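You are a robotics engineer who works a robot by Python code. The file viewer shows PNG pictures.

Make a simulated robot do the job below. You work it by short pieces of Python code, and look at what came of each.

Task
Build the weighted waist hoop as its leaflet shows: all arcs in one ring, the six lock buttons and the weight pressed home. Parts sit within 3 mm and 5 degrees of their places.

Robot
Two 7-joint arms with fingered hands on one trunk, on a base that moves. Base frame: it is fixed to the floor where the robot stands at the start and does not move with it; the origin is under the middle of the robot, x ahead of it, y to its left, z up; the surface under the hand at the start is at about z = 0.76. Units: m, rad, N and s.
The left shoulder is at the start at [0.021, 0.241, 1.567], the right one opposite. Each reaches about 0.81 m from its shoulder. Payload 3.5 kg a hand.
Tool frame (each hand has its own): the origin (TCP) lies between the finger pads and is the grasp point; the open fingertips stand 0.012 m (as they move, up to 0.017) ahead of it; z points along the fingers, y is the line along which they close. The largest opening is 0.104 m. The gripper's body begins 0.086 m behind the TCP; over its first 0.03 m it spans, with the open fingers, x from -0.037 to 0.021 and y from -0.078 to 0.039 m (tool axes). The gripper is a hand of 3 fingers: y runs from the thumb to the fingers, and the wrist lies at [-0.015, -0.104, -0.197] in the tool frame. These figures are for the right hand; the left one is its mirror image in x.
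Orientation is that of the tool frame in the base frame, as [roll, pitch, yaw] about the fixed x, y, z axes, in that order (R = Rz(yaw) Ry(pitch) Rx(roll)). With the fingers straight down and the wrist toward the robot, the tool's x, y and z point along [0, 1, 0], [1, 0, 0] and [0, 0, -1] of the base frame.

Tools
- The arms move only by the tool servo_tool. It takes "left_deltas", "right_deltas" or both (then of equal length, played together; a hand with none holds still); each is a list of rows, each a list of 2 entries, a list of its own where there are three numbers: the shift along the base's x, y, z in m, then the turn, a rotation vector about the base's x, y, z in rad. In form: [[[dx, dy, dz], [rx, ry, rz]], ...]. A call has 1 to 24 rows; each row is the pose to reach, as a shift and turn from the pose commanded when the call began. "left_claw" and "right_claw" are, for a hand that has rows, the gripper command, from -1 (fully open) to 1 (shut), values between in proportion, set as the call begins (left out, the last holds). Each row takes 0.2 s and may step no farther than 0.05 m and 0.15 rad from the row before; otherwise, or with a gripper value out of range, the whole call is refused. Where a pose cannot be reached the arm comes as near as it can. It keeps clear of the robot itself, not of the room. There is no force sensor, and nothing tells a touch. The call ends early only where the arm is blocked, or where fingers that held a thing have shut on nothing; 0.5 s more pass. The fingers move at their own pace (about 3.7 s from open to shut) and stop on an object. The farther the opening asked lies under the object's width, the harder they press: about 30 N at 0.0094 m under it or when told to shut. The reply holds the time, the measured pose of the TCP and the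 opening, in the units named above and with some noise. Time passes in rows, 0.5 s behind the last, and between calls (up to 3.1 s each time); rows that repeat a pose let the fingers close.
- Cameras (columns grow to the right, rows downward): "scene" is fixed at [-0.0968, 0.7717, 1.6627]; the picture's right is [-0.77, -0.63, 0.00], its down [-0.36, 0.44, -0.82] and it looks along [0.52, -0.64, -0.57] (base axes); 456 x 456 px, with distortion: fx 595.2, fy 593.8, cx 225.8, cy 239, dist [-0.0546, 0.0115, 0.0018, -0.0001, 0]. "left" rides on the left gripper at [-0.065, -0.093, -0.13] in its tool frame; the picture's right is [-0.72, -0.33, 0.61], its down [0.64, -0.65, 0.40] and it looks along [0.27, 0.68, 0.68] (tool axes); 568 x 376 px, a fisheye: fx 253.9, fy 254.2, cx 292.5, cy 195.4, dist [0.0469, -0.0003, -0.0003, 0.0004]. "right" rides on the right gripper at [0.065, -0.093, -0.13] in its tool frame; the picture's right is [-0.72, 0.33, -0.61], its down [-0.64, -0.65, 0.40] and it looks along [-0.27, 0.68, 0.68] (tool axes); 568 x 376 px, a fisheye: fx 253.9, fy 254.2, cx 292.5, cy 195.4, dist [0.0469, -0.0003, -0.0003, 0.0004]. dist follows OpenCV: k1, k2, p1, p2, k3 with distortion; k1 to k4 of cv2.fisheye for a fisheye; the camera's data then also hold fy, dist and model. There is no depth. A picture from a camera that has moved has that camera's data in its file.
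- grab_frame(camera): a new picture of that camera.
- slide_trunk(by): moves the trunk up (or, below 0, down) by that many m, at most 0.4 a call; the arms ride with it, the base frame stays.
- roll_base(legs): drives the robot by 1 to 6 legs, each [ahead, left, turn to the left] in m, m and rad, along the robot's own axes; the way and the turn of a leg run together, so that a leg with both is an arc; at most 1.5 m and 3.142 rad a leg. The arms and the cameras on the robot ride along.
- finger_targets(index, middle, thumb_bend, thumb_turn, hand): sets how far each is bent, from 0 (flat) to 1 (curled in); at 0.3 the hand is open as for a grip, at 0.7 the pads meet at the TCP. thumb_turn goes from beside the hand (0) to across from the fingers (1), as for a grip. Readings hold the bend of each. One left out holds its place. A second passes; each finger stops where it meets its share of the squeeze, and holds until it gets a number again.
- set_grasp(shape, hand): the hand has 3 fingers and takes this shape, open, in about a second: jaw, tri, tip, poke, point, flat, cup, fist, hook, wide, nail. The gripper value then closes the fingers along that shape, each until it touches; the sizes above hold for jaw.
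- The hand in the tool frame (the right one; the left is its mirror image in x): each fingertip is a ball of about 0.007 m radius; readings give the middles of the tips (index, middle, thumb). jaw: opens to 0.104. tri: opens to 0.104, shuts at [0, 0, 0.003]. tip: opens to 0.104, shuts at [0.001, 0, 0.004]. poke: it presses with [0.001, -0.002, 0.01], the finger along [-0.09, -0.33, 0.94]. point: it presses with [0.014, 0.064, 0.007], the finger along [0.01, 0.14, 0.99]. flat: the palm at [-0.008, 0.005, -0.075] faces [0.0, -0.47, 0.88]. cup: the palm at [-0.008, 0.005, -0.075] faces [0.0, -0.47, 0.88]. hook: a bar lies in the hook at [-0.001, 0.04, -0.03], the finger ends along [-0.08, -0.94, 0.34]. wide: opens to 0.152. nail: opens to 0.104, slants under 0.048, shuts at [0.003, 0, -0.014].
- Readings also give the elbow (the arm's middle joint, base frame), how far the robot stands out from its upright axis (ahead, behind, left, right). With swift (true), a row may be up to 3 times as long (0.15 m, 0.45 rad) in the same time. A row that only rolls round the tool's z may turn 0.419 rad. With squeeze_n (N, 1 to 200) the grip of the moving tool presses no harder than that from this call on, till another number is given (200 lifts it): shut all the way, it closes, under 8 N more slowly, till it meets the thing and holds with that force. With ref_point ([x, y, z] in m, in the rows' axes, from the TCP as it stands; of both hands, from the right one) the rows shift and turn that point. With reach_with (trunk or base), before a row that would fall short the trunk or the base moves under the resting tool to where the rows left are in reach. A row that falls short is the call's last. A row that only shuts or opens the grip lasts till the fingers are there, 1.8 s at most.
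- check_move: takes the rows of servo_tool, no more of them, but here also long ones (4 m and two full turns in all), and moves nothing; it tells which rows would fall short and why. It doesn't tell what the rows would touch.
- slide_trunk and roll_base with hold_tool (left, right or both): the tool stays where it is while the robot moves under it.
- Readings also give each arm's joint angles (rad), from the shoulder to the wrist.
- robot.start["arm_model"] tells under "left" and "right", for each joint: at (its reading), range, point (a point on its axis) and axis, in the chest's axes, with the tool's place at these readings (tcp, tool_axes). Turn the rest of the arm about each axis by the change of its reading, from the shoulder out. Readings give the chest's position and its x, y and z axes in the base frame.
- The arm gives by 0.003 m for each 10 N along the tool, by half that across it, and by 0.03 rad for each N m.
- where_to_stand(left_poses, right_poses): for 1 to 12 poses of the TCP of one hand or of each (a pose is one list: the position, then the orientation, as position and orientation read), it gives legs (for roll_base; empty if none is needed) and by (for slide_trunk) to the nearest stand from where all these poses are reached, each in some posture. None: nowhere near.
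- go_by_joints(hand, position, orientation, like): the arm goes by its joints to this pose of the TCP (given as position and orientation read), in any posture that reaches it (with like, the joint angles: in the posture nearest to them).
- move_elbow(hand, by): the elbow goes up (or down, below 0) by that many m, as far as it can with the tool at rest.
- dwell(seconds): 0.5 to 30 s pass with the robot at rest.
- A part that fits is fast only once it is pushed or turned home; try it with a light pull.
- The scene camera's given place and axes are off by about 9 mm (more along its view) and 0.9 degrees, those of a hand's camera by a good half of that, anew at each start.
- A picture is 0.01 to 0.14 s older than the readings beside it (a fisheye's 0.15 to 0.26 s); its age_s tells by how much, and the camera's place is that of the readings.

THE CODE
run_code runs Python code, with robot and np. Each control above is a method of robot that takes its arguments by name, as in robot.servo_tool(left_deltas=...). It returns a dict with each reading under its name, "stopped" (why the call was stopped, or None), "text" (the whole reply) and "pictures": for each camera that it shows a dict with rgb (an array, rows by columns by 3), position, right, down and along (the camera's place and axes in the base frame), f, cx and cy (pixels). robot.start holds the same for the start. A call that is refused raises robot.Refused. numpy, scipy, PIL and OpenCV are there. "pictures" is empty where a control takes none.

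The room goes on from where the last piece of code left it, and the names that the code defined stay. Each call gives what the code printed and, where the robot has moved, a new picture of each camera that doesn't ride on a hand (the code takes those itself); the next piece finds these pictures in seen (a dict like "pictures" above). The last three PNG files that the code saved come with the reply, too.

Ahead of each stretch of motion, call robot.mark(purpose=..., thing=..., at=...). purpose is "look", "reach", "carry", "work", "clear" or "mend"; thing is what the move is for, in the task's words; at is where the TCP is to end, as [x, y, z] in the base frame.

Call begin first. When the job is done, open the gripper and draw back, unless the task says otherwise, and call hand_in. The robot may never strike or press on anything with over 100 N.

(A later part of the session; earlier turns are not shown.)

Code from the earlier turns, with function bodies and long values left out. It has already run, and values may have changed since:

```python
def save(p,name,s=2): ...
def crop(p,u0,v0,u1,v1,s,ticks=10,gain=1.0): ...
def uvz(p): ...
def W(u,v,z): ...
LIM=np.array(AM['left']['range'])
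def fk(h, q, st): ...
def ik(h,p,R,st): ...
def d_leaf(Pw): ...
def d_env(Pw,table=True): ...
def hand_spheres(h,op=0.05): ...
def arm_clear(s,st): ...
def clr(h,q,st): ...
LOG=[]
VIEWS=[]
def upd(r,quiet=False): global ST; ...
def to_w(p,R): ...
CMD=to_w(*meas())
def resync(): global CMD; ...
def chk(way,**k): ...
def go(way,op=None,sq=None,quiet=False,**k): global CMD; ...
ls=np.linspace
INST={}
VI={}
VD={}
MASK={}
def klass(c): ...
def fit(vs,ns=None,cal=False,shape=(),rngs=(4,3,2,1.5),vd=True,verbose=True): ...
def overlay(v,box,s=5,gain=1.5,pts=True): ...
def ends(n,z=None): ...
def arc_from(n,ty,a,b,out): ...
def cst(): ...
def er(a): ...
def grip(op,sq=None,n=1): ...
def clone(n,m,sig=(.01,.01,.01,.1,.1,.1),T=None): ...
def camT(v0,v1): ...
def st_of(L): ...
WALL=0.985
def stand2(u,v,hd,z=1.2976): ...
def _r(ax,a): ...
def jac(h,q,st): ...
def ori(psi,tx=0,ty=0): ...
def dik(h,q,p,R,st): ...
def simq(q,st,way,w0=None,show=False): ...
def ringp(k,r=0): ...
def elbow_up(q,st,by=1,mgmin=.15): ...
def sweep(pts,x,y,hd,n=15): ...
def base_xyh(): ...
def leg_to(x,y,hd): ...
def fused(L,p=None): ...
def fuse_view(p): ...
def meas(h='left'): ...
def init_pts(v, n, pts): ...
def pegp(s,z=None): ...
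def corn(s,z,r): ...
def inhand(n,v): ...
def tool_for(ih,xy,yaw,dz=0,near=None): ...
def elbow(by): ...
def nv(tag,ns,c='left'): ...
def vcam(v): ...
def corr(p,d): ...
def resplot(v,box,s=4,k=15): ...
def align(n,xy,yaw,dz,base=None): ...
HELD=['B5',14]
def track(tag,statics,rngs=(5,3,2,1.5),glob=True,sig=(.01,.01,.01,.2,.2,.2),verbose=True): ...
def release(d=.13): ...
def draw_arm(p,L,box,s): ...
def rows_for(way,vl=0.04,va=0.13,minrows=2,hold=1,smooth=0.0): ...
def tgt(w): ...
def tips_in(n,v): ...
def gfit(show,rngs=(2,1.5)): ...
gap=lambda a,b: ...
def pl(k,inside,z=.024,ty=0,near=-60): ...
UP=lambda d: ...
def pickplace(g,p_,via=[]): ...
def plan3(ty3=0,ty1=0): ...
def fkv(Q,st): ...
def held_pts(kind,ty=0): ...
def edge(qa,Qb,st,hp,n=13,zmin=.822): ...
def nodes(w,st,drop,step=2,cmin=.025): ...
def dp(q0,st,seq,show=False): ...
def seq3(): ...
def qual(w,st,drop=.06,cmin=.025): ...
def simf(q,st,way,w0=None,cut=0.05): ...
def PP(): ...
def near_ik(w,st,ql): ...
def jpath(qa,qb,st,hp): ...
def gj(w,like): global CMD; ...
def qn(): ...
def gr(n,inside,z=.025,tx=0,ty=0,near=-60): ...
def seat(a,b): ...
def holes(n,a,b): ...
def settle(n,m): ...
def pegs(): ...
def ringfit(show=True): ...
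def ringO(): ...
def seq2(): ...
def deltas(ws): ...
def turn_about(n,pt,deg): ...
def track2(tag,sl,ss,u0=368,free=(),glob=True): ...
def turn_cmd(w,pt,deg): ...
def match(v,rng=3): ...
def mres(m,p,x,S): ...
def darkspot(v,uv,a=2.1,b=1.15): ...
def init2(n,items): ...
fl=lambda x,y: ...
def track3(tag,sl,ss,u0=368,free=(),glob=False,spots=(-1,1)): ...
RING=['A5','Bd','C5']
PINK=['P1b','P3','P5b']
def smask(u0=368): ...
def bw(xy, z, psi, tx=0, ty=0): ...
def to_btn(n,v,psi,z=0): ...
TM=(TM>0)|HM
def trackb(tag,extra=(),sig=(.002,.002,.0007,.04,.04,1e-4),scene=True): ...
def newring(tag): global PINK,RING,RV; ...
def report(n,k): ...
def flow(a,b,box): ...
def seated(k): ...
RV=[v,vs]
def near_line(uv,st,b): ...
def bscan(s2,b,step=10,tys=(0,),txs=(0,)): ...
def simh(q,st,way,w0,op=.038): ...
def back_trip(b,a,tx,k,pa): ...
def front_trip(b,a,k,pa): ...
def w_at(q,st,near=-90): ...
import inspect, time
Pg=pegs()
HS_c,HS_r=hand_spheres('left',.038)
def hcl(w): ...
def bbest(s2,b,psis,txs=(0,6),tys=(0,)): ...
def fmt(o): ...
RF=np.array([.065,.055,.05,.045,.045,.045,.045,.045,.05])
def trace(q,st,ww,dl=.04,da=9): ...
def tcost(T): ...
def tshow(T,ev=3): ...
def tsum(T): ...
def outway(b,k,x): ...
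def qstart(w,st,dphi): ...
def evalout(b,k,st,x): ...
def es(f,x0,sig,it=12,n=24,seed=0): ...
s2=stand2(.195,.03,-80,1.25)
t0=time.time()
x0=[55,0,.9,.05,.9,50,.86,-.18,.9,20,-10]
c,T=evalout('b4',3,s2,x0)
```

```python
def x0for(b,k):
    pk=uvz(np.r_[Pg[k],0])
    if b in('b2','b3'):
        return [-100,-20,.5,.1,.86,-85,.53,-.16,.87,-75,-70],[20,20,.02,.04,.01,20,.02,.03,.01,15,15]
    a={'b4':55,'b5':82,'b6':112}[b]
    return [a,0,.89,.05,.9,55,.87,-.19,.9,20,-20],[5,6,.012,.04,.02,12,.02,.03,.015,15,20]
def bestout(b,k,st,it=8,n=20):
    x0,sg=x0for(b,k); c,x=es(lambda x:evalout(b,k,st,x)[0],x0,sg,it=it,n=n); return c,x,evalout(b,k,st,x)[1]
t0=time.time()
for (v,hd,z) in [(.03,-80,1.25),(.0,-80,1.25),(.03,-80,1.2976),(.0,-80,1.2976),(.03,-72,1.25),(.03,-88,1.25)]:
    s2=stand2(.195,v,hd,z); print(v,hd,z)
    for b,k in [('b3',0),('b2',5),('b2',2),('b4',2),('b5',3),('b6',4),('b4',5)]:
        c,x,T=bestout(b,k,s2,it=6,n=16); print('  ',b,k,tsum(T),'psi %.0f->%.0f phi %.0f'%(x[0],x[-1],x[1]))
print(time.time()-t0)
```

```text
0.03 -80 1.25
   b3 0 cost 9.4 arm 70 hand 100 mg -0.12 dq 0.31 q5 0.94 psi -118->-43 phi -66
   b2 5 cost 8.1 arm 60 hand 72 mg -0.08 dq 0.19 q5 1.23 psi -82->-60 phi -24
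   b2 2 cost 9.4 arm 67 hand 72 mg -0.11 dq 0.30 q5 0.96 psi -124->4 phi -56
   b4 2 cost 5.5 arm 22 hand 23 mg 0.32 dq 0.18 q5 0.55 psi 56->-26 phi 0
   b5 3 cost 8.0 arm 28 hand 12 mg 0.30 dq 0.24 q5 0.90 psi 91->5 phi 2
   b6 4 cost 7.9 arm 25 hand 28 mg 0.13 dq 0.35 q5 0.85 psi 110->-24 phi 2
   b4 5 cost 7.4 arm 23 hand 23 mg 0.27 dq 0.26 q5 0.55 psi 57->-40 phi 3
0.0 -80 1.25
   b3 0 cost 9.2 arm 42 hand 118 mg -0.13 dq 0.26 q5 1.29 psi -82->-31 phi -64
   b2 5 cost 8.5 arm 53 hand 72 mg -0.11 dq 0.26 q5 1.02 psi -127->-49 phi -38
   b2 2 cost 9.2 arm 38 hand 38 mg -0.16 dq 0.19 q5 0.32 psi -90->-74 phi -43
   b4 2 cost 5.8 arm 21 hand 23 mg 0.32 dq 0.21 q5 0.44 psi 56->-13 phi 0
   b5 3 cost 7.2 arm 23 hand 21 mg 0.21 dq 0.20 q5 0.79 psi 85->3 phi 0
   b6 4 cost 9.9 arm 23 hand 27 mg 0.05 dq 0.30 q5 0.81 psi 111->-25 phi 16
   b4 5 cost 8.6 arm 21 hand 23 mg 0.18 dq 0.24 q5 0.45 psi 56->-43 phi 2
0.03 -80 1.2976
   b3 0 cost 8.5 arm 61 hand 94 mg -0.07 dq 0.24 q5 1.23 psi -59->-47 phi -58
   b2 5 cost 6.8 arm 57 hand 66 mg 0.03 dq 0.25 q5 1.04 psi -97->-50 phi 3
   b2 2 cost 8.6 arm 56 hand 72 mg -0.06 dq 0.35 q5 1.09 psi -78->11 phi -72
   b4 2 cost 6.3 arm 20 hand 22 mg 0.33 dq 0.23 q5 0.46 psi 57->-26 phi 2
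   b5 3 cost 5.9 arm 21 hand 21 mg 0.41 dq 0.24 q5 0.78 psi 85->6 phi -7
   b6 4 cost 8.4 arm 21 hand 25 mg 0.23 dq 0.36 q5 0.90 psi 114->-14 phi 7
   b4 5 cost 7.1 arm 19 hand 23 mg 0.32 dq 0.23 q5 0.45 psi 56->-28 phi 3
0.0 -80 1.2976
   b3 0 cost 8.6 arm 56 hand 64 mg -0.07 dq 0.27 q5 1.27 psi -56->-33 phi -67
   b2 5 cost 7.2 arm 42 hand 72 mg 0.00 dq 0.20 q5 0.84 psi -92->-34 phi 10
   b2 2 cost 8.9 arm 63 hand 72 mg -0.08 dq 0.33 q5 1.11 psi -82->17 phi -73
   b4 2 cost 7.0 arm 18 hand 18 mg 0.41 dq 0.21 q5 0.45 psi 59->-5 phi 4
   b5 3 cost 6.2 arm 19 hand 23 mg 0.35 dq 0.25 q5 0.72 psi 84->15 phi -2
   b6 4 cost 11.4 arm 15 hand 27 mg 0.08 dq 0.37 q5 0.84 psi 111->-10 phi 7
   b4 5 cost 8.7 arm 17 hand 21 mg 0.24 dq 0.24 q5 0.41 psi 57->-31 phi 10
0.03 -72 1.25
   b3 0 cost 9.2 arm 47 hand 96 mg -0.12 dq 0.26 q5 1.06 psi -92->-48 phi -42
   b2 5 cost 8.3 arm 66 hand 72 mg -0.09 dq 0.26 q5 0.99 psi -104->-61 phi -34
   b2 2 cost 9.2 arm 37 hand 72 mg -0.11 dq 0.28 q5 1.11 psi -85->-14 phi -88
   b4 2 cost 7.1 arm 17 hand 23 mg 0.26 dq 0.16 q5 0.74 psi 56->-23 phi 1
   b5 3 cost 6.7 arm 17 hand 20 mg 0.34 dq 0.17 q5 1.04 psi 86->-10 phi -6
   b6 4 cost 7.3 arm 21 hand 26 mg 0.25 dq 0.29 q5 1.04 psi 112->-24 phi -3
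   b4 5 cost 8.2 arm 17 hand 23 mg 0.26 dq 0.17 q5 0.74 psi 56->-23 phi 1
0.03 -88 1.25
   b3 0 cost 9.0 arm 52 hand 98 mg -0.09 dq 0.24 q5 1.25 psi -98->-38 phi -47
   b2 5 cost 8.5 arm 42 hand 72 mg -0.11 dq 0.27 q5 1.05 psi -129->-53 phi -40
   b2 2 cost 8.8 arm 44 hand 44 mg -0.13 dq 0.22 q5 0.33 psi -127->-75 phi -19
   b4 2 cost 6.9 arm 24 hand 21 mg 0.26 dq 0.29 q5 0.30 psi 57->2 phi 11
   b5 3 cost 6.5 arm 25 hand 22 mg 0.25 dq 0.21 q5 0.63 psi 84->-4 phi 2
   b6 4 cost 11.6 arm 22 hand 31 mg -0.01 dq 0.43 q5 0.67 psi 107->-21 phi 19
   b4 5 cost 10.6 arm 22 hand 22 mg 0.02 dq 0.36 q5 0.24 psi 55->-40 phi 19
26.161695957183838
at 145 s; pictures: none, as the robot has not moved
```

```python
t0=time.time()
for (v,hd,z) in [(.025,-80,1.2976),(.025,-80,1.33),(.025,-80,1.36),(.025,-80,1.39),(-.05,-80,1.36),(-.1,-80,1.36),(-.1,-80,1.40)]:
    s2=stand2(.195,v,hd,z); print(v,hd,z)
    for b,k in [('b3',0),('b2',5),('b2',0),('b3',5)]:
        c,x,T=bestout(b,k,s2,it=10,n=20); print('  ',b,k,tsum(T),'psi %.0f->%.0f phi %.0f'%(x[0],x[-1],x[1]),T['Q'][0].round(1),T['Q'][-1].round(1))
print(time.time()-t0)
```

```text
0.025 -80 1.2976
   b3 0 cost 8.4 arm 53 hand 136 mg -0.05 dq 0.27 q5 1.00 psi -81->-43 phi -53 [-1.1  0.8 -0.9  1.6  1.4  1.1 -0.7] [ 0.6 -0.  -0.5  1.1  2.8  1.3 -1.9]
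   b2 5 cost 7.3 arm 49 hand 71 mg -0.02 dq 0.21 q5 1.15 psi -75->-32 phi 4 [-1.   1.  -1.   1.6  1.6  1.2 -0.5] [ 0.2  0.1 -0.7  1.6  2.6  1.6 -1.7]
   b2 0 cost 8.3 arm 73 hand 72 mg -0.04 dq 0.27 q5 0.98 psi -83->-41 phi -42 [-1.1  1.  -0.9  1.6  1.4  1.1 -0.5] [ 0.6  0.  -0.6  1.   2.8  1.3 -1.8]
   b3 5 cost 7.1 arm 57 hand 120 mg -0.00 dq 0.19 q5 1.11 psi -55->-44 phi 14 [-0.9  0.8 -1.3  1.6  1.8  1.5 -0.5] [ 0.3  0.3 -0.9  1.7  2.8  1.6 -1.7]
0.025 -80 1.33
   b3 0 cost 7.2 arm 41 hand 99 mg 0.04 dq 0.32 q5 1.21 psi -33->-31 phi 12 [-1.   0.6 -0.9  1.6  1.8  1.3 -0.4] [ 0.7 -0.1 -0.6  0.7  2.8  1.2 -1.6]
   b2 5 cost 5.6 arm 50 hand 54 mg 0.12 dq 0.23 q5 1.06 psi -46->-35 phi 17 [-0.9  0.9 -1.   1.6  1.9  1.2 -0.4] [ 0.2  0.1 -0.7  1.5  2.7  1.5 -1.6]
   b2 0 cost 8.8 arm 71 hand 66 mg -0.09 dq 0.24 q5 0.98 psi -68->-48 phi -49 [-1.1  0.9 -0.7  1.5  1.5  1.  -0.4] [ 0.6  0.  -0.6  0.9  2.8  1.1 -1.9]
   b3 5 cost 5.4 arm 41 hand 117 mg 0.14 dq 0.18 q5 1.09 psi -71->-41 phi 17 [-0.9  0.8 -1.1  1.5  1.6  1.2 -0.6] [ 0.2  0.1 -0.7  1.6  2.7  1.5 -1.7]
0.025 -80 1.36
   b3 0 cost 7.5 arm 40 hand 137 mg 0.04 dq 0.38 q5 0.99 psi -32->-40 phi 20 [-1.   0.5 -0.9  1.5  1.8  1.2 -0.4] [ 0.7 -0.1 -0.6  0.5  2.8  1.  -1.7]
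   b2 5 cost 5.0 arm 48 hand 53 mg 0.15 dq 0.22 q5 1.16 psi -42->-29 phi 23 [-0.9  0.8 -0.9  1.5  1.9  1.2 -0.3] [ 0.2  0.1 -0.7  1.3  2.7  1.5 -1.5]
   b2 0 cost 7.6 arm 52 hand 60 mg 0.01 dq 0.33 q5 0.96 psi -57->-47 phi 16 [-1.   0.8 -0.8  1.4  1.6  1.  -0.4] [ 0.7 -0.  -0.6  0.7  2.8  1.  -1.8]
   b3 5 cost 4.4 arm 32 hand 130 mg 0.24 dq 0.20 q5 0.75 psi -121->-40 phi 33 [-0.8  0.9 -1.2  1.4  1.1  0.8 -0.9] [ 0.1  0.  -0.6  1.4  2.6  1.3 -1.7]
0.025 -80 1.39
   b3 0 cost 6.1 arm 113 hand 86 mg 0.31 dq 0.38 q5 0.06 psi -194->-81 phi 22 [-0.7  0.9 -0.9  1.5 -1.4  0.3  0.7] [ 0.7  0.1 -0.9  0.6  0.1 -0.5  0.8]
   b2 5 cost 4.7 arm 42 hand 38 mg 0.38 dq 0.22 q5 0.07 psi -193->-88 phi 6 [-0.6  1.1 -0.9  1.4 -0.9  0.5  0.2] [ 0.3  0.4 -1.   1.4 -0.1 -0.8  1. ]
   b2 0 cost 5.7 arm 40 hand 40 mg 0.31 dq 0.38 q5 0.06 psi -188->-78 phi 3 [-0.7  1.1 -0.8  1.4 -0.8  0.5  0.1] [ 0.6  0.  -0.6  0.6 -0.  -0.5  0.7]
   b3 5 cost 4.9 arm 66 hand 126 mg 0.31 dq 0.22 q5 0.03 psi -177->-81 phi 32 [-0.7  1.  -1.   1.5 -0.2  0.2 -0.3] [ 0.   0.1 -0.4  1.4 -0.2 -0.8  0.5]
-0.05 -80 1.36
   b3 0 cost 8.2 arm 113 hand 113 mg 0.07 dq 0.21 q5 0.05 psi -171->-108 phi 23 [-0.9  0.9 -0.9  1.3  0.2  0.4 -0.7] [ 0.3  0.3 -0.4  1.2  0.5 -0.8 -0.3]
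   b2 5 cost 6.7 arm 84 hand 53 mg 0.03 dq 0.24 q5 0.88 psi -43->-65 phi 20 [-1.   0.7 -0.9  1.2  1.7  1.1 -0.1] [ 0.   0.4 -0.8  1.8  2.8  1.2 -1.9]
   b2 0 cost 10.9 arm 41 hand 39 mg -0.16 dq 0.42 q5 0.20 psi -192->-85 phi -24 [-1.1  0.7 -0.   1.3 -1.4  0.8  0.2] [ 0.4  0.4 -0.8  1.3  0.1 -0.8  0.7]
   b3 5 cost 5.0 arm 44 hand 111 mg 0.18 dq 0.21 q5 0.87 psi -117->-47 phi 44 [-0.8  0.7 -1.2  1.   1.   1.1 -0.6] [-0.   0.3 -0.8  1.7  2.7  1.4 -1.7]
-0.1 -80 1.36
   b3 0 cost 11.1 arm 72 hand 117 mg -0.16 dq 0.20 q5 0.08 psi -201->-86 phi -24 [-1.1  0.7 -0.4  1.4 -1.4  0.5  0.1] [ 0.2  0.4 -0.6  1.5  0.1 -0.8  0.6]
   b2 5 cost 10.9 arm 50 hand 50 mg -0.21 dq 0.26 q5 0.08 psi -153->-82 phi -28 [-1.   0.6 -0.1  0.8 -0.7  1.1 -0.1] [-0.4  0.3 -0.4  1.9 -0.3 -0.8  0.6]
   b2 0 cost 11.1 arm 43 hand 35 mg -0.16 dq 0.30 q5 0.12 psi -196->-86 phi -32 [-1.1  0.7 -0.   1.2 -1.4  0.9 -0. ] [ 0.2  0.5 -0.7  1.5  0.1 -0.8  0.7]
   b3 5 cost 10.9 arm 87 hand 115 mg -0.16 dq 0.20 q5 0.02 psi -204->-85 phi -29 [-1.1  0.7 -0.4  1.4 -1.5  0.5  0.1] [-0.2  0.5 -0.7  1.9 -0.3 -0.9  0.9]
-0.1 -80 1.4
   b3 0 cost 9.8 arm 64 hand 52 mg -0.06 dq 0.37 q5 0.18 psi -189->-71 phi -47 [-1.   0.4 -0.   1.1 -1.5  0.8 -0.1] [ 0.2  0.3 -0.6  1.3 -0.2 -0.8  0.9]
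Traceback (most recent call last):
  File "code115", line 5, in <module>
    c,x,T=bestout(b,k,s2,it=10,n=20); print('  ',b,k,tsum(T),'psi %.0f->%.0f phi %.0f'%(x[0],x[-1],x[1]),T['Q'][0].round(1),T['Q'][-1].round(1))
                                                     ~~~~^^^
  File "code113", line 19, in tsum
    def tsum(T): return 'cost %.1f arm %.0f hand %.0f mg %.2f dq %.2f q5 %.2f'%(tcost(T),T['ca'].min()*1e3,T['ch'].min()*1e3,T['mg'].min(),T['dq'].max(),np.abs(T['Q'][:,5]).min())
                                                                                ~~~~~^^^
  File "code113", line 15, in tcost
    c=np.minimum(T['ca'],T['ch']); L=np.linalg.norm(np.diff(T['W'][:,:3],axis=0),axis=1).sum(); J=np.linalg.norm(np.diff(T['Q'],axis=0),axis=1).sum()
                 ~^^^^^^
TypeError: 'NoneType' object is not subscriptable
at 145 s; pictures: none, as the robot has not moved
```

```python
def tcost(T):
    c=np.minimum(T['ca'],T['ch']); L=np.linalg.norm(np.diff(T['W'][:,:3],axis=0),axis=1).sum(); J=np.linalg.norm(np.diff(T['Q'],axis=0),axis=1).sum()
    return 3*L+.35*J+np.maximum(0,.03-c.min())*200+np.maximum(0,.04-c).sum()*12+np.maximum(0,.25-T['mg'].min())*14+np.maximum(0,.25-T['mg']).sum()*1.5+np.maximum(0,T['dq'].max()-.35)*8+T['er']*500
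def frontseq(x,seq,w0):
    ww=[w0]; e=x[0]
    for i,(b,k) in enumerate(seq):
        a,ui,ai,uo,ao,pa=x[1+6*i:7+6*i]; xy=INST[b]['x'][:2]
        ww+=[(*W(min(ui,.56),-.14 if i==0 else -.12,.86),ai,0,0),bw(xy,.045,a),bw(xy,0,a),bw(xy,.04,a),(*W(min(uo,.56),-.10 if k in(0,4,5) else -.2,.86),ao,0,0),bw(Pg[k],.08,pa),bw(Pg[k],.035,pa),bw(Pg[k],.08,pa)]
    return ww
def evalfront(x,seq,st):
    q=qn(); w0=to_w(*fk('left',q,st)[:2]); w0[:2]=W(.56,uvz(w0[:3])[1],0)[:2]; w0[2]=.866
    q=trace(q,st,[to_w(*fk('left',q,st)[:2]),w0])['Q'][-1]
    if abs(x[0])>.02: q=elbow_up(q,st,x[0])
    T=trace(q,st,frontseq(x,seq,w0),.06,14); return tcost(T)+(abs(x[0])>.02)*.7,T
t0=time.time(); RES={}
for (v,hd,z) in [(-.02,-80,1.2976),(.025,-80,1.2976),(.025,-80,1.34),(.025,-88,1.2976)]:
    s2=stand2(.195,v,hd,z)
    for seq in [(('b3',0),('b2',5)),(('b3',0),('b2',2))]:
        c,x=es(lambda x:evalfront(x,seq,s2)[0],[0]+[-120,.55,-85,.55,-85,-70]*2,[0]+[18,.02,15,.02,15,12]*2,it=10,n=20); T=evalfront(x,seq,s2)[1]; RES[v,hd,z,seq]=x
        print(v,hd,z,seq,tsum(T),x.round(2))
print(time.time()-t0)
```

```text
-0.02 -80 1.2976 (('b3', 0), ('b2', 5)) cost 17.0 arm 63 hand 71 mg 0.19 dq 0.41 q5 0.43 [   0.   -163.92    0.57 -106.45    0.55 -113.59  -82.52 -103.43    0.58 -108.64    0.56 -112.49 -113.74]
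-0.02 -80 1.2976 (('b3', 0), ('b2', 2)) cost 17.3 arm 34 hand 62 mg 0.20 dq 0.42 q5 0.42 [   0.   -154.03    0.56 -112.27    0.55 -114.58  -79.91 -107.41    0.59 -106.76    0.57 -109.27  -66.18]
0.025 -80 1.2976 (('b3', 0), ('b2', 5)) cost 16.5 arm 67 hand 71 mg 0.18 dq 0.38 q5 0.35 [   0.   -161.49    0.56 -115.15    0.56 -108.74  -81.66 -108.39    0.59 -106.11    0.56 -100.54  -96.94]
0.025 -80 1.2976 (('b3', 0), ('b2', 2)) cost 16.4 arm 39 hand 71 mg 0.20 dq 0.38 q5 0.36 [   0.   -171.92    0.57 -106.6     0.56 -112.17  -74.61 -110.27    0.56 -107.03    0.57  -99.98  -59.39]
0.025 -80 1.34 (('b3', 0), ('b2', 5)) cost 13.5 arm 92 hand 72 mg 0.25 dq 0.29 q5 0.66 [   0.   -159.68    0.54  -90.24    0.53  -92.49  -80.2   -95.68    0.55  -74.94    0.52  -91.5   -88.14]
0.025 -80 1.34 (('b3', 0), ('b2', 2)) cost 14.0 arm 61 hand 71 mg 0.25 dq 0.30 q5 0.56 [   0.   -161.04    0.53  -91.91    0.52 -108.41  -76.9   -75.56    0.55  -79.65    0.56  -78.    -51.5 ]
0.025 -88 1.2976 (('b3', 0), ('b2', 5)) cost 16.1 arm 66 hand 71 mg 0.22 dq 0.43 q5 0.36 [   0.   -166.39    0.56 -115.65    0.56 -115.51  -82.71 -112.12    0.58 -116.71    0.56 -121.75 -103.91]
0.025 -88 1.2976 (('b3', 0), ('b2', 2)) cost 16.6 arm 40 hand 64 mg 0.19 dq 0.37 q5 0.51 [   0.   -157.69    0.57 -107.96    0.57 -107.94  -72.34 -123.86    0.59 -106.84    0.56 -110.23  -63.69]
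30.04595375061035
at 145 s; pictures: none, as the robot has not moved
```

```python
def backway(x,b,k):
    e,a,u1,v1,z1,a1,u2,v2,z2,a2,pa=x; xy=INST[b]['x'][:2]; l1=(*W(u1,v1,max(z1,.83)),a1,0,0); l2=(*W(u2,v2,max(z2,.87)),a2,0,0)
    return [l2,l1,bw(xy,.04,a),bw(xy,0,a)],[bw(xy,.04,a),l1,l2,bw(Pg[k],.08,pa),bw(Pg[k],.035,pa),bw(Pg[k],.08,pa)]
def evalback(x,b,k,st,q,w0,el):
    wi,wo=backway(x,b,k)
    if el:
        T0=trace(q,st,[w0,wi[0]],.06,14); q=elbow_up(T0['Q'][-1],st,x[0]); T=trace(q,st,wi+wo,.06,14)
        for kk in ('Q','W','ca','ch','mg','dq','E'): T[kk]=np.concatenate([T0[kk],T[kk]])
    else: T=trace(q,st,[w0]+wi+wo,.06,14)
    return tcost(T),T
t0=time.time()
seq=(('b3',0),('b2',5)); s2=stand2(.195,.025,-80,1.2976); T=evalfront(RES[.025,-80,1.2976,seq],seq,s2)[1]; tshow(T,4)
for z in (1.2976,1.26):
  s3=stand2(.195,.025,-80,z); q=T['Q'][-1]; w0=T['W'][-1]; q=dik('left',q,w0[:3],ori(*w0[3:]),s3)
  for i,(b,k) in enumerate([('b5',4),('b6',3),('b4',2)]):
    x0,sg=x0for(b,k); x0=[.15]+x0[:1]+x0[2:]; sg=[.06]+sg[:1]+sg[2:]
    c,x=es(lambda x:evalback(x,b,k,s3,q,w0,i==0)[0],x0,sg,it=10,n=20); T2=evalback(x,b,k,s3,q,w0,i==0)[1]; print(z,b,k,tsum(T2),x.round(2)); q=T2['Q'][-1]; w0=T2['W'][-1]
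    if z>1.29: tshow(T2,4)
print(time.time()-t0)
```

```text
[ 0.56 -0.18  0.87] [-85.  -0.   0.] [ 0.65  1.32 -1.56  2.3  -0.07 -0.94  1.54] a 116 h 87 mg 0.21 Ez 1.21
[ 0.54 -0.09  0.85] [-121.    0.    0.] [ 0.58  1.53 -1.69  2.28 -0.32 -0.36  1.23] a 106 h 87 mg 0.23 Ez 1.26
[0.47 0.11 0.83] [-144.    0.    0.] [ 0.22  1.53 -1.99  2.22 -1.52 -0.49  1.73] a 121 h 128 mg 0.30 Ez 1.26
[0.42 0.26 0.77] [-161.    0.    0.] [-0.02  1.18 -2.15  1.79 -1.7  -0.72  1.63] a 88 h 131 mg 0.41 Ez 1.16
[0.48 0.1  0.83] [-139.    0.    0.] [ 0.23  1.54 -2.01  2.2  -1.53 -0.55  1.82] a 120 h 125 mg 0.31 Ez 1.26
[ 0.56 -0.1   0.86] [-109.    0.    0.] [ 0.56  1.54 -1.66  2.29 -0.37 -0.48  1.44] a 108 h 71 mg 0.22 Ez 1.26
[ 0.53 -0.34  0.86] [-91.   0.   0.] [ 0.89  0.89 -1.47  1.88  0.34 -0.91  1.17] a 79 h 185 mg 0.64 Ez 1.15
[ 0.52 -0.46  0.85] [-82.   0.   0.] [ 1.01  0.52 -1.42  1.39  0.46 -0.95  1.14] a 107 h 277 mg 0.92 Ez 1.14
[ 0.55 -0.23  0.86] [-98.   0.   0.] [ 0.75  1.19 -1.52  2.15  0.16 -0.77  1.2 ] a 102 h 123 mg 0.37 Ez 1.19
[ 0.55 -0.02  0.85] [-107.    0.    0.] [ 0.3   1.6  -1.73  2.3  -0.96 -0.62  1.89] a 116 h 76 mg 0.21 Ez 1.28
[0.52 0.19 0.82] [-108.    0.    0.] [-0.07  1.4  -2.09  1.92 -1.6  -1.19  2.31] a 113 h 86 mg 0.48 Ez 1.22
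[0.52 0.19 0.82] [-107.    0.    0.] [-0.04  1.39 -2.1   1.92 -1.58 -1.18  2.32] a 112 h 83 mg 0.46 Ez 1.22
[ 0.55 -0.04  0.85] [-102.    0.    0.] [ 0.39  1.58 -1.73  2.33 -0.77 -0.66  1.81] a 120 h 73 mg 0.18 Ez 1.27
[ 0.5  -0.23  0.86] [-98.   0.   0.] [ 0.7   1.08 -1.51  2.2   0.09 -0.94  1.25] a 81 h 160 mg 0.31 Ez 1.16
[ 0.45 -0.32  0.85] [-97.   0.   0.] [ 0.82  0.78 -1.48  1.98  0.24 -1.04  1.18] a 70 h 232 mg 0.54 Ez 1.13
1.2976 b5 4 cost 12.2 arm 19 hand 25 mg 0.26 dq 0.31 q5 0.77 [  0.04  82.61   0.87   0.02   0.9   68.6    0.87  -0.2    0.9   24.02 -53.09]
[ 0.45 -0.32  0.85] [-97.   0.   0.] [ 0.82  0.78 -1.48  1.98  0.24 -1.04  1.18] a 70 h 232 mg 0.54 Ez 1.13
[ 0.64 -0.27  0.88] [-43.   0.   0.] [ 0.69  1.04 -1.24  2.01  0.28 -1.39  1.76] a 79 h 111 mg 0.51 Ez 1.16
[ 0.83 -0.22  0.9 ] [11.  0.  0.] [ 0.75  1.1  -1.03  1.54  0.61 -1.57  2.06] a 60 h 55 mg 0.44 Ez 1.18
[ 0.87 -0.09  0.9 ] [46.  0.  0.] [ 1.06  1.32 -1.52  1.46  1.04 -1.54  2.49] a 46 h 31 mg 0.46 Ez 1.24
[0.87 0.12 0.86] [76.  0.  0.] [ 0.8   1.6  -1.7   1.43  1.36 -1.18  2.72] a 44 h 39 mg 0.28 Ez 1.28
[0.87 0.22 0.81] [83.  0.  0.] [ 0.65  1.53 -1.93  1.18  1.65 -0.84  2.59] a 40 h 25 mg 0.41 Ez 1.26
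[0.87 0.02 0.9 ] [69.  0.  0.] [ 1.01  1.52 -1.59  1.51  1.25 -1.49  2.71] a 56 h 48 mg 0.30 Ez 1.27
[ 0.87 -0.2   0.9 ] [24.  0.  0.] [ 1.16  1.1  -1.55  1.3   0.89 -1.46  2.2 ] a 74 h 57 mg 0.54 Ez 1.22
[ 0.65 -0.2   0.87] [-27.   0.   0.] [ 1.03  1.15 -1.77  2.12  0.36 -1.48  2.24] a 114 h 49 mg 0.39 Ez 1.21
[ 0.54 -0.2   0.85] [-53.   0.   0.] [ 0.98  0.98 -1.9   2.25  0.09 -1.51  2.11] a 91 h 108 mg 0.26 Ez 1.17
1.2976 b6 3 cost 11.6 arm 16 hand 29 mg 0.26 dq 0.33 q5 0.79 [  0.24 103.97   0.9   -0.02   0.88  52.87   0.82  -0.21   0.91  39.92   2.72]
[ 0.54 -0.2   0.85] [-53.   0.   0.] [ 0.98  0.98 -1.9   2.25  0.09 -1.51  2.11] a 91 h 108 mg 0.26 Ez 1.17
[ 0.7  -0.21  0.89] [0. 0. 0.] [ 1.05  1.11 -1.61  1.95  0.64 -1.63  2.42] a 109 h 41 mg 0.37 Ez 1.21
[ 0.84 -0.16  0.9 ] [43.  0.  0.] [ 1.08  1.15 -1.46  1.41  1.   -1.66  2.5 ] a 70 h 40 mg 0.35 Ez 1.22
[0.89 0.03 0.87] [61.  0.  0.] [ 0.84  1.49 -1.53  1.42  1.19 -1.34  2.6 ] a 44 h 44 mg 0.41 Ez 1.26
[0.85 0.23 0.83] [95.  0.  0.] [ 0.54  1.58 -1.81  1.24  1.78 -0.9   2.69] a 43 h 33 mg 0.31 Ez 1.27
[0.85 0.23 0.83] [95.  0.  0.] [ 0.62  1.58 -1.89  1.24  1.78 -0.9   2.69] a 43 h 33 mg 0.31 Ez 1.27
[0.89 0.03 0.87] [61.  0.  0.] [ 0.9   1.49 -1.6   1.42  1.19 -1.33  2.6 ] a 44 h 44 mg 0.40 Ez 1.26
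[ 0.84 -0.16  0.9 ] [43.  0.  0.] [ 1.11  1.15 -1.5   1.41  1.01 -1.64  2.51] a 71 h 40 mg 0.36 Ez 1.22
[ 0.69 -0.21  0.85] [3. 0. 0.] [ 1.05  1.01 -1.67  1.84  0.65 -1.6   2.5 ] a 99 h 49 mg 0.40 Ez 1.19
[ 0.69 -0.21  0.85] [3. 0. 0.] [ 1.05  1.01 -1.67  1.84  0.65 -1.6   2.5 ] a 99 h 49 mg 0.40 Ez 1.19
1.2976 b4 2 cost 9.9 arm 19 hand 22 mg 0.40 dq 0.28 q5 0.49 [  0.22  56.81   0.88  -0.07   0.9   56.79   0.86  -0.18   0.89  41.1  -17.96]
[ 0.69 -0.21  0.85] [3. 0. 0.] [ 1.05  1.01 -1.67  1.84  0.65 -1.6   2.5 ] a 99 h 49 mg 0.40 Ez 1.19
[ 0.87 -0.12  0.89] [49.  0.  0.] [ 1.07  1.2  -1.51  1.32  1.06 -1.57  2.49] a 56 h 42 mg 0.44 Ez 1.23
[0.9  0.09 0.86] [57.  0.  0.] [ 0.79  1.57 -1.66  1.43  1.17 -1.12  2.55] a 41 h 41 mg 0.46 Ez 1.27
[0.92 0.25 0.77] [57.  0.  0.] [ 0.45  1.35 -1.97  0.9   1.63 -0.49  2.3 ] a 19 h 22 mg 0.60 Ez 1.21
[0.9  0.09 0.86] [57.  0.  0.] [ 0.86  1.57 -1.73  1.43  1.17 -1.12  2.55] a 41 h 41 mg 0.46 Ez 1.27
[ 0.87 -0.12  0.89] [49.  0.  0.] [ 1.1   1.2  -1.55  1.32  1.07 -1.56  2.5 ] a 56 h 42 mg 0.45 Ez 1.23
[ 0.8  -0.28  0.87] [6. 0. 0.] [ 1.17  0.91 -1.64  1.33  0.78 -1.4   2.18] a 85 h 115 mg 0.61 Ez 1.20
[ 0.75 -0.35  0.85] [-18.   0.   0.] [ 1.19  0.8  -1.7   1.29  0.67 -1.22  1.95] a 102 h 165 mg 0.79 Ez 1.19
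1.26 b5 4 cost 12.3 arm 21 hand 27 mg 0.20 dq 0.29 q5 0.80 [  0.04  81.52   0.89  -0.04   0.91  59.61   0.88  -0.19   0.9   30.45 -31.87]
1.26 b6 3 cost 11.1 arm 24 hand 28 mg 0.20 dq 0.33 q5 0.83 [  0.22 110.25   0.9   -0.03   0.88  53.27   0.83  -0.21   0.89  34.61   2.73]
1.26 b4 2 cost 9.2 arm 21 hand 22 mg 0.34 dq 0.23 q5 0.50 [ 0.15 54.84  0.88 -0.08  0.89 64.14  0.84 -0.18  0.88 36.36  4.23]
17.317117929458618
at 145 s; pictures: none, as the robot has not moved
```

```python
s2=stand2(.195,.025,-80,1.2976)
for v in (-.2,-.1,0,.025,.045):
    s=stand2(.195,v,-80,1.2976); w=to_w(*fk('left',qn(),s)[:2]); print(v,uvz(w[:3]).round(3),np.round(hcl(w),3),np.round(clr('left',qn(),s)[0],3))
print(leg_to(*W(.195,.025,0)[:2],-80))
def frontseq(x,seq,w0):
    ww=[w0]
    for i,(b,k) in enumerate(seq):
        a,ui,ai,uo,ao,pa=x[6*i:6+6*i]; xy=INST[b]['x'][:2]
        ww+=[(*W(min(ui,.57),-.08,.845),ai,0,0),bw(xy,.04,a),bw(xy,0,a),bw(xy,.035,a),(*W(min(uo,.56),-.12,.848),ao,0,0),bw(Pg[k],.077,pa),bw(Pg[k],.035,pa),bw(Pg[k],.077,pa)]
    return ww
def evalfront(x,seq,st):
    q=qn(); w0=to_w(*fk('left',q,st)[:2]); T=trace(q,st,frontseq(x,seq,w0),.05,12); return tcost(T),T
for seq in [(('b3',0),('b2',5)),(('b2',0),('b3',5))]:
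    c,x=es(lambda x:evalfront(x,seq,s2)[0],[-130,.55,-100,.55,-100,-80]*2,[20,.02,15,.02,15,12]*2,it=14,n=20); T=evalfront(x,seq,s2)[1]; RES[seq]=x
    print(seq,tsum(T),x.round(2))
```

```text
-0.2 [ 0.665 -0.401  0.866] [0.151 0.284] 0.12
-0.1 [ 0.665 -0.301  0.866] [0.078 0.284] 0.075
0 [ 0.665 -0.201  0.866] [0.027 0.284] 0.057
0.025 [ 0.665 -0.176  0.866] [0.014 0.284] 0.057
0.045 [ 0.665 -0.156  0.866] [0.004 0.284] 0.057
[-0.27930302253621553, 0.0914140958761916, 0.0023163544080677667]
(('b3', 0), ('b2', 5)) cost 18.3 arm 57 hand 14 mg 0.23 dq 0.32 q5 0.32 [-177.55    0.55 -108.5     0.54 -116.22  -89.06 -130.31    0.57 -101.69    0.57 -100.98  -69.84]
(('b2', 0), ('b3', 5)) cost 18.1 arm 57 hand 14 mg 0.25 dq 0.34 q5 0.41 [-130.3     0.56 -108.05    0.57 -107.65  -82.01 -168.07    0.58 -107.33    0.56 -108.63  -83.74]
at 145 s; pictures: none, as the robot has not moved
```

```python
tb=W(.195,.025,0)[:2]; sh=tb-np.array(base_xyh()[:2]); wb=bw(INST['b2']['x'][:2],.032,-130); w1=wb.copy(); w1[:2]-=sh
way=[(*W(.57,-.36,.86),-105,0,0),(*W(.535,-.13,.848),-124,0,0),w1]
T=trace(qn(),cst(),[CMD]+way); print(tsum(T)); chk(way,smooth=1)
assert T['ch'].min()>.03 and T['mg'].min()>.15
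robot.mark(purpose='reach',thing='lock button',at=[float(a) for a in bw(INST['b2']['x'][:2],0,-130)[:3]])
go(way,smooth=1); print(T['Q'][-1].round(2))
```

```text
cost 3.6 arm 90 hand 83 mg 0.21 dq 0.29 q5 0.50
15 every row is in reach
left fingertips at the last pose, as now bent (base frame): [[0.484, -0.133, 0.802], [0.496, -0.145, 0.802], [0.522, -0.097, 0.803]]
stopped None t 148.0 pos [0.5064, -0.1184, 0.8042] rpy [-3.14, -0.002, -0.695] w 0.0392
 q [-0.056, 1.332, -2.168, 1.707, -1.806, -1.103, 2.234] E [0.6795, -0.2178, 1.2054] chest [0.1585, -0.315, 1.298] hd -80.1
 err mm [ 0.6 -0.3 -1. ] deg [ 0.07 -0.12  0.18] rows 15
[ 0.03  1.32 -2.28  1.71 -1.79 -1.13  2.23]
at 148 s; pictures: scene
```

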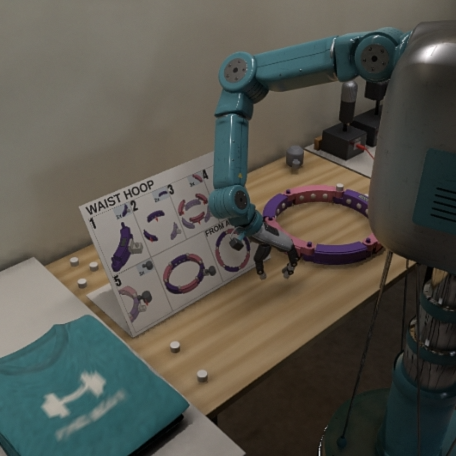

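```python
vsA=nv('ringS2',RING+PINK,'scene'); MASK[vsA]=smask(); vhA=nv('ringS2h',RING+PINK); print(vsA,vhA,RV)
r=upd(robot.roll_base(legs=[leg_to(*tb,-80)])); resync(); print(uvz(np.r_[base_xyh()[:2],0]),CMD,wb)
v=nv('b2hover',['b2','b3']); save(overlay(v,(150,100,450,376),3),'o.png',1); print(v)
```

```text
view 83 ringS2 scene
view 84 ringS2h left
83 84 [81, 82]
stopped None t 150.3 pos [0.5476, 0.1695, 0.8065] rpy [-3.138, 0.0, -0.695] w 0.0392
 q [-0.056, 1.333, -2.168, 1.709, -1.806, -1.101, 2.234] E [0.7203, 0.0706, 1.2043] chest [0.2017, -0.0264, 1.2971] hd -80.1
[0.1967 0.0228 0.    ] [   0.5477    0.1705    0.8054 -129.8122    0.2019   -0.0477] [   0.5466    0.1733    0.8062 -130.        0.        0.    ]
view 85 b2hover left
Traceback (most recent call last):
  File "code120", line 3, in <module>
    v=nv('b2hover',['b2','b3']); save(overlay(v,(150,100,450,376),3),'o.png',1); print(v)
                                      ~~~~~~~^^^^^^^^^^^^^^^^^^^^^^^
TypeError: 'list' object is not callable
at 150 s; pictures: scene
```

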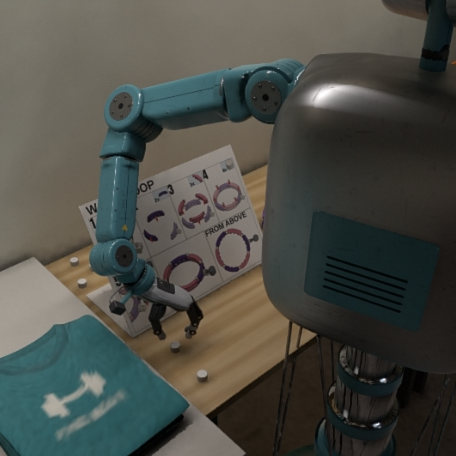

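```python
import types,dis
print(type(overlay))
def names(co):
    s=set(co.co_names)
    for c in co.co_consts:
        if isinstance(c,types.CodeType): s|=names(c)
    return s
mine={'es','trace','tcost','fmt','hcl','line','seq','sh','tb','wb','w1','way','RES','RF','T','T2','s2','s3','s','x0','sg','pa','pb','a','b','c','x','w','q','w0','k','i','z','hd','u','v','t0','o','f','r','tshow','tsum','bbest','outway','qstart','names'}
import builtins
for n,fn in list(globals().items()):
    if isinstance(fn,types.FunctionType) and fn.__globals__ is globals():
        def gl(co):
            s={i.argval for i in dis.get_instructions(co) if i.opname=='LOAD_GLOBAL'}
            for c in co.co_consts:
                if isinstance(c,types.CodeType): s|=gl(c)
            return s
        u_=gl(fn.__code__)&mine
        if u_ and int(''.join(ch for ch in fn.__code__.co_filename if ch.isdigit()) or 0)<106: print(n,fn.__code__.co_filename,u_)
```

```text
<class 'function'>
sil <string> {'line'}
curves <string> {'line'}
at 150 s; pictures: none, as the robot has not moved
```

```python
hit=[k for k,vv in list(globals().items()) if isinstance(vv,str) and 'def line' in vv]
src=globals()[hit[0]]; i0=src.index('def line'); i1=src.index('\ndef ',i0+5); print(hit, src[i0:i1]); exec(src[i0:i1],globals())
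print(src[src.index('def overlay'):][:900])
```

```text
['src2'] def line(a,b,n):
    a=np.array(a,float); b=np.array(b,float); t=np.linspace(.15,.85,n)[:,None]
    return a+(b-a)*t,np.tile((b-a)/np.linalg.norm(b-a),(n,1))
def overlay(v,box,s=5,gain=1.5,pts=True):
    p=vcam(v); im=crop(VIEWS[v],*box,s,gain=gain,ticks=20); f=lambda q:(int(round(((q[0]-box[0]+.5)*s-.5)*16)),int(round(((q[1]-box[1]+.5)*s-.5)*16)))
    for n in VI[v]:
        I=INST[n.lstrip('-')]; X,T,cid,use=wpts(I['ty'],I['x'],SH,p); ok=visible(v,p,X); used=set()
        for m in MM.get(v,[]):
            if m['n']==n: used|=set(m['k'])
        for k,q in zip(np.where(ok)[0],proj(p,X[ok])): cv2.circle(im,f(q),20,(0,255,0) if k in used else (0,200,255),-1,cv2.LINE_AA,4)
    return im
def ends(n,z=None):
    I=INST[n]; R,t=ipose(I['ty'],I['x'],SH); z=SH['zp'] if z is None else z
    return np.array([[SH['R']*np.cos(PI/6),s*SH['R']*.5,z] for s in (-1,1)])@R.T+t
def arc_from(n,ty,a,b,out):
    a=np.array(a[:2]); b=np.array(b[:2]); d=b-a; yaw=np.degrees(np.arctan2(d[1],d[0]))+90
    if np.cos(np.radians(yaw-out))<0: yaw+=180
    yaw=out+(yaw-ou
at 150 s; pictures: none, as the robot has not moved
```

```python
v=85; old={b:INST[b]['x'].copy() for b in('b2','b3')}
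fit([v],ns=['b2','b3'],rngs=(5,4,3,2,1.5))
for b in old: print(b,((INST[b]['x']-old[b])*1e3).round(1),INST[b]['sig'])
print((VD[v]*1e3).round(1),inhand('b2',v)[0],to_btn('b2',v,-130),bw(INST['b2']['x'][:2],0,-130))
save(overlay(v,(200,150,400,330),4),'o.png',1); save(VIEWS[v],'l.png',1.5)
```

```text
n 137 mad px 0.174
  b2 [0.5493 0.1742 0.    ] [0. 0. 0.] sd [0.44 0.49 0.01] [0.01 0.01 0.01]
  b3 [0.4536 0.1971 0.    ] [0. 0. 0.] sd [0.49 0.47 0.01] [0.01 0.01 0.01]
b2 [0.7 1.9 0.  0.  0.  0. ] [1.     1.     0.     0.0001 0.0001 0.0001]
b3 [1.4 1.5 0.  0.  0.  0. ] [1.     1.     0.     0.0001 0.0001 0.0001]
[ 0.1  0.1  0.1 -0.1 -0.   0.1] [-0.0009 -0.0042  0.0434] [   0.5478    0.1755    0.7747 -129.8122    0.2019   -0.0477] [   0.5473    0.1752    0.7742 -130.        0.        0.    ]
at 150 s; pictures: o.png, l.png
```

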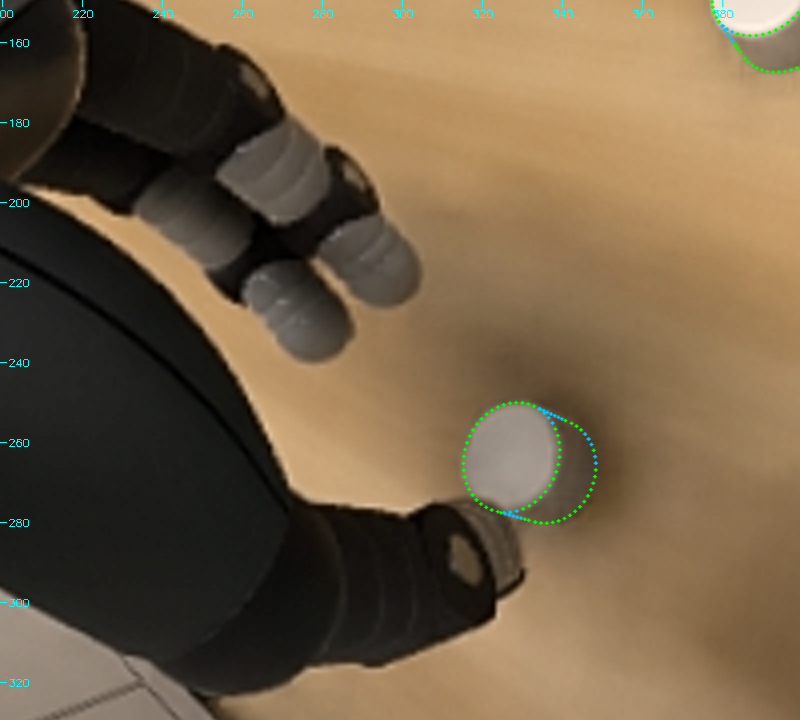

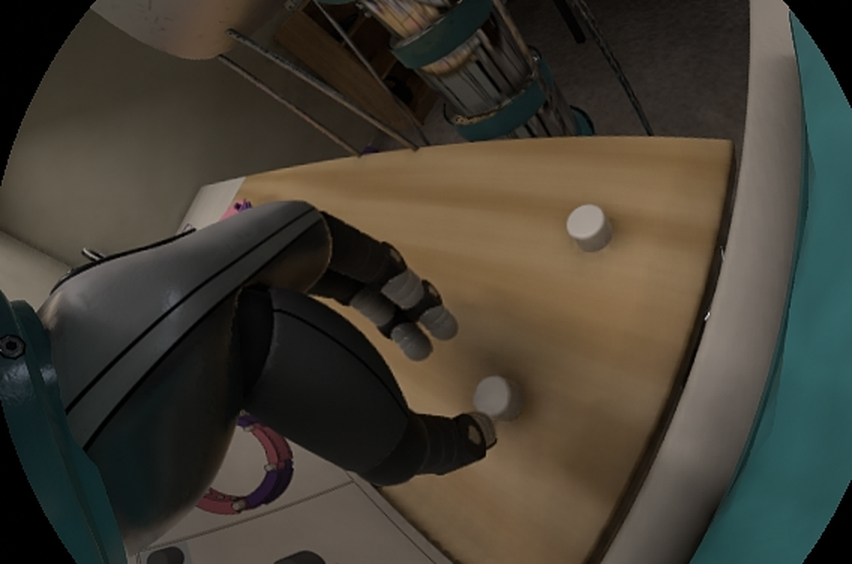

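```python
def pick_btn(b,v,psi,dz=-.001):
    w=to_btn(b,v,psi,dz); w[3:]=[psi,0,0]; m=w.copy(); m[2]+=.016
    go([m,w] if CMD[2]>m[2]+.004 else [w],vl=.014,hold=0,smooth=.5,quiet=True); grip(0,20)
    v2=nv(b+'grip',[]); n=b+'_%d'%v2; clone(b,n,sig=(.01,.01,.001,.05,.05,1e-4)); VI[v2]=[n]; MASK[v2]=TM; HELD[:]=[n,v2]
    fit([v2],ns=[n],rngs=(4,3,2,1.5)); print('inhand',(inhand(n,v2)[0]*1e3).round(1),'moved',((INST[n]['x']-INST[b]['x'])[:3]*1e3).round(1),'tilt',np.degrees(INST[n]['x'][3:5]).round(1))
    save(overlay(v2,(240,200,340,300),7,gain=2),'o.png',1)
pick_btn('b2',85,-130)
```

```text
err mm [ 0.1 -0.3 -0.6] deg [ 0.12 -0.1   0.19] rows 5
stopped None t 153.5 pos [0.5473, 0.1746, 0.7728] rpy [-3.138, 0.0, -0.695] w 0.0164
 q [-0.075, 1.23, -2.147, 1.573, -1.777, -1.114, 2.283] E [0.7054, 0.0718, 1.1749] chest [0.2016, -0.0264, 1.2971] hd -80.1
 tips [[-0.005, 0.0122, 0.0018], [0.0107, 0.0148, 0.004], [-0.0001, -0.0138, 0.0015]] [0.67, 0.65, 0.63, 1.0]
view 86 b2grip left
n 34 mad px 0.216
  b2_86 [0.5507 0.1715 0.0001] [-1.66  1.54  0.  ] sd [0.48 1.08 0.94] [1.9  1.85 0.01]
inhand [ 4.6  0.9 10.9] moved [ 1.4 -2.6  0.1] tilt [-1.7  1.5]
at 154 s; pictures: scene, o.png
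```

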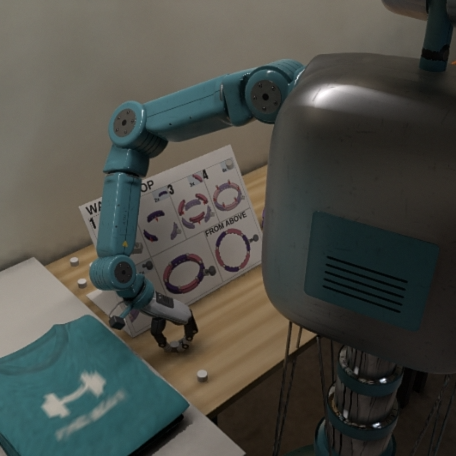

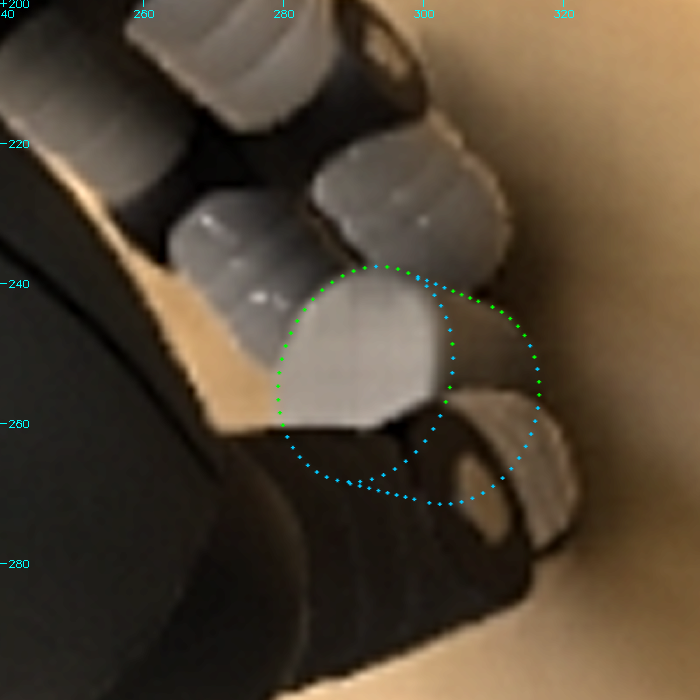

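```python
vb=[v for v in range(70,87) if VIEWS[v]['cam']=='left' and any(n.startswith(('N','b1','b2_')) for n in VI[v])]; print([(v,VI[v][0],(inhand(VI[v][0],v)[0]*1e3).round(1),np.degrees(INST[VI[v][0]]['x'][3:5]).round(1)) for v in vb])
ims=[crop(VIEWS[v],260,215,330,280,7,gain=2.2) for v in (vb[-5:-1:2]+[86])]
save(np.hstack(ims),'c.png',1)
m=(TM[215:280,260:330]*255).astype(np.uint8); save(np.dstack([m]*3),'m.png',5)
print([(l['t'],l['left_fingertips'],l['left_width']) for l in LOG[-14:] if l['left_width']<.02])
```

```text
[(70, 'N1', array([ 2.3, -0.1, 13.4]), array([-1.3, -0.9])), (71, 'N1_71', array([ 2.7, -1.9, 13.3]), array([-1.1, -1.3])), (73, 'N1_73', array([ 3.2, -2.2, 13.4]), array([-0.8, -1. ])), (75, 'N1_75', array([ 3.3, -1.2, 13.1]), array([-1.3, -0.6])), (77, 'N1_77', array([ 2.7, -1.4, 14.2]), array([-1.1, -0.2])), (79, 'N1_79', array([ 2.7, -1.4, 14.2]), array([-1.2, -0.2])), (86, 'b2_86', array([ 4.6,  0.9, 10.9]), array([-1.7,  1.5]))]
[(132.1, [[-0.006, 0.0117, 0.0025], [0.0122, 0.0118, 0.0024], [-0.0013, -0.0179, 0.002]], 0.0164), (135.8, [[-0.0061, 0.0106, 0.0038], [0.011, 0.0124, 0.0044], [0.0004, -0.018, 0.0021]], 0.0137), (137.5, [[-0.0054, 0.0106, 0.0029], [0.0127, 0.0112, 0.0029], [0.0012, -0.0173, 0.0021]], 0.0144), (139.2, [[-0.0066, 0.0091, 0.0021], [0.0124, 0.0112, 0.0028], [0.0012, -0.0173, 0.0021]], 0.0137), (140.6, [[-0.0066, 0.0091, 0.0021], [0.0104, 0.0113, 0.0043], [-0.0004, -0.017, 0.0025]], 0.014), (141.6, [[-0.0066, 0.0091, 0.0021], [0.0104, 0.0113, 0.0043], [0.0003, -0.0177, 0.0021]], 0.0138), (142.3, [[-0.0066, 0.0091, 0.0021], [0.0119, 0.0112, 0.0036], [0.0003, -0.0177, 0.0021]], 0.0127), (153.5, [[-0.005, 0.0122, 0.0018], [0.0107, 0.0148, 0.004], [-0.0001, -0.0138, 0.0015]], 0.0164)]
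at 154 s; pictures: c.png, m.png
```

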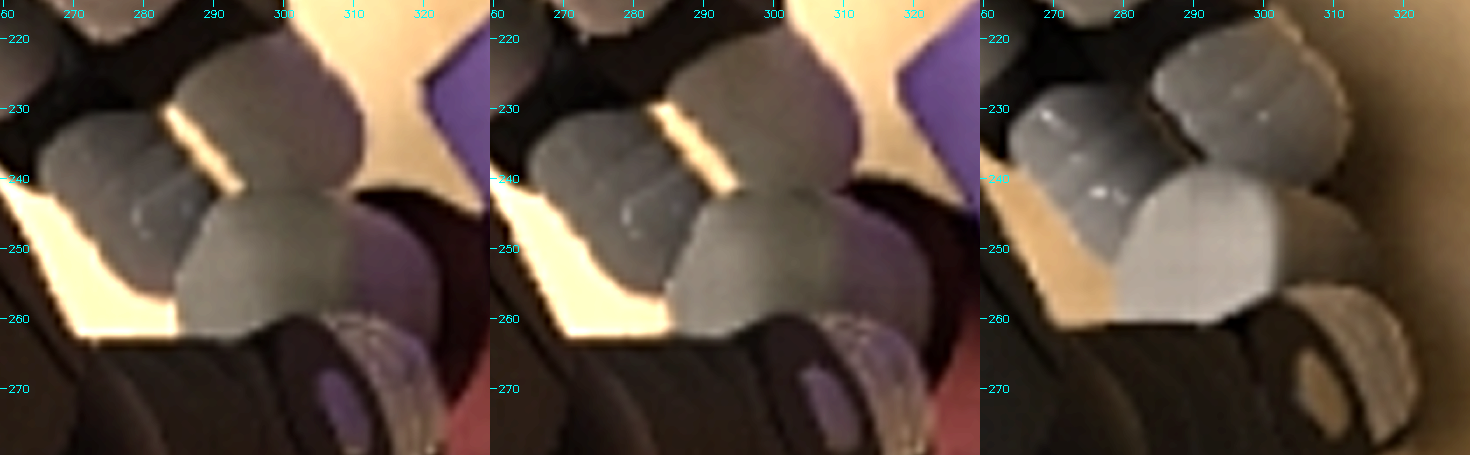

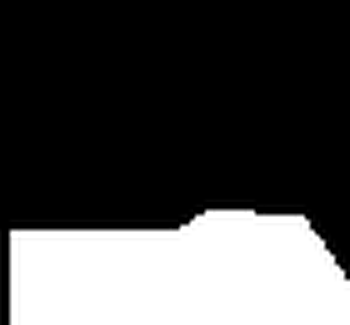

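```python
def tmask(d):
    m=TM.copy(); m[200:300,240:340]=TM[200+d:300+d,240:340]; return m
v2=nv('b2grip2',[]); vs=nv('b2grips',[],'scene'); n='b2_%d'%v2
for t in (0,):
    clone('b2',n,sig=(.01,.01,.001,.15,.15,1e-4)); VI[v2]=[n]; VI[vs]=[n]; MASK[v2]=tmask(4); HELD[:]=[n,v2]
    INST[n]['x'][:3]+=ori(*CMD[3:])@[.003,.002,0]
    fit([v2],ns=[n],rngs=(4,4,3,3,2,1.5)); print('inhand',(inhand(n,v2)[0]*1e3).round(1),'moved',((INST[n]['x']-INST['b2']['x'])[:3]*1e3).round(1),'tilt',np.degrees(INST[n]['x'][3:5]).round(1), 'tilt in tool',np.degrees(ori(*CMD[3:]).T@np.r_[INST[n]['x'][3:5],0]).round(1))
save(overlay(v2,(260,215,330,280),10,gain=2.4),'o.png',1); save(np.hstack([overlay(vs,(160,330,195,362),14,gain=1.8),crop(VIEWS[vs],160,330,195,362,14,gain=1.8),crop(VIEWS[83],160,330,195,362,14,gain=1.8)]),'o2.png',1)
```

```text
view 87 b2grip2 left
view 88 b2grips scene
n 36 mad px 0.167
  b2_87 [0.5506 0.1717 0.0001] [2.67 4.36 0.  ] sd [0.47 1.09 0.95] [1.39 1.14 0.01]
inhand [ 4.4  0.8 11. ] moved [ 1.3 -2.5  0.1] tilt [2.7 4.4] tilt in tool [-0.8 -5.1  0. ]
at 154 s; pictures: o.png, o2.png
```

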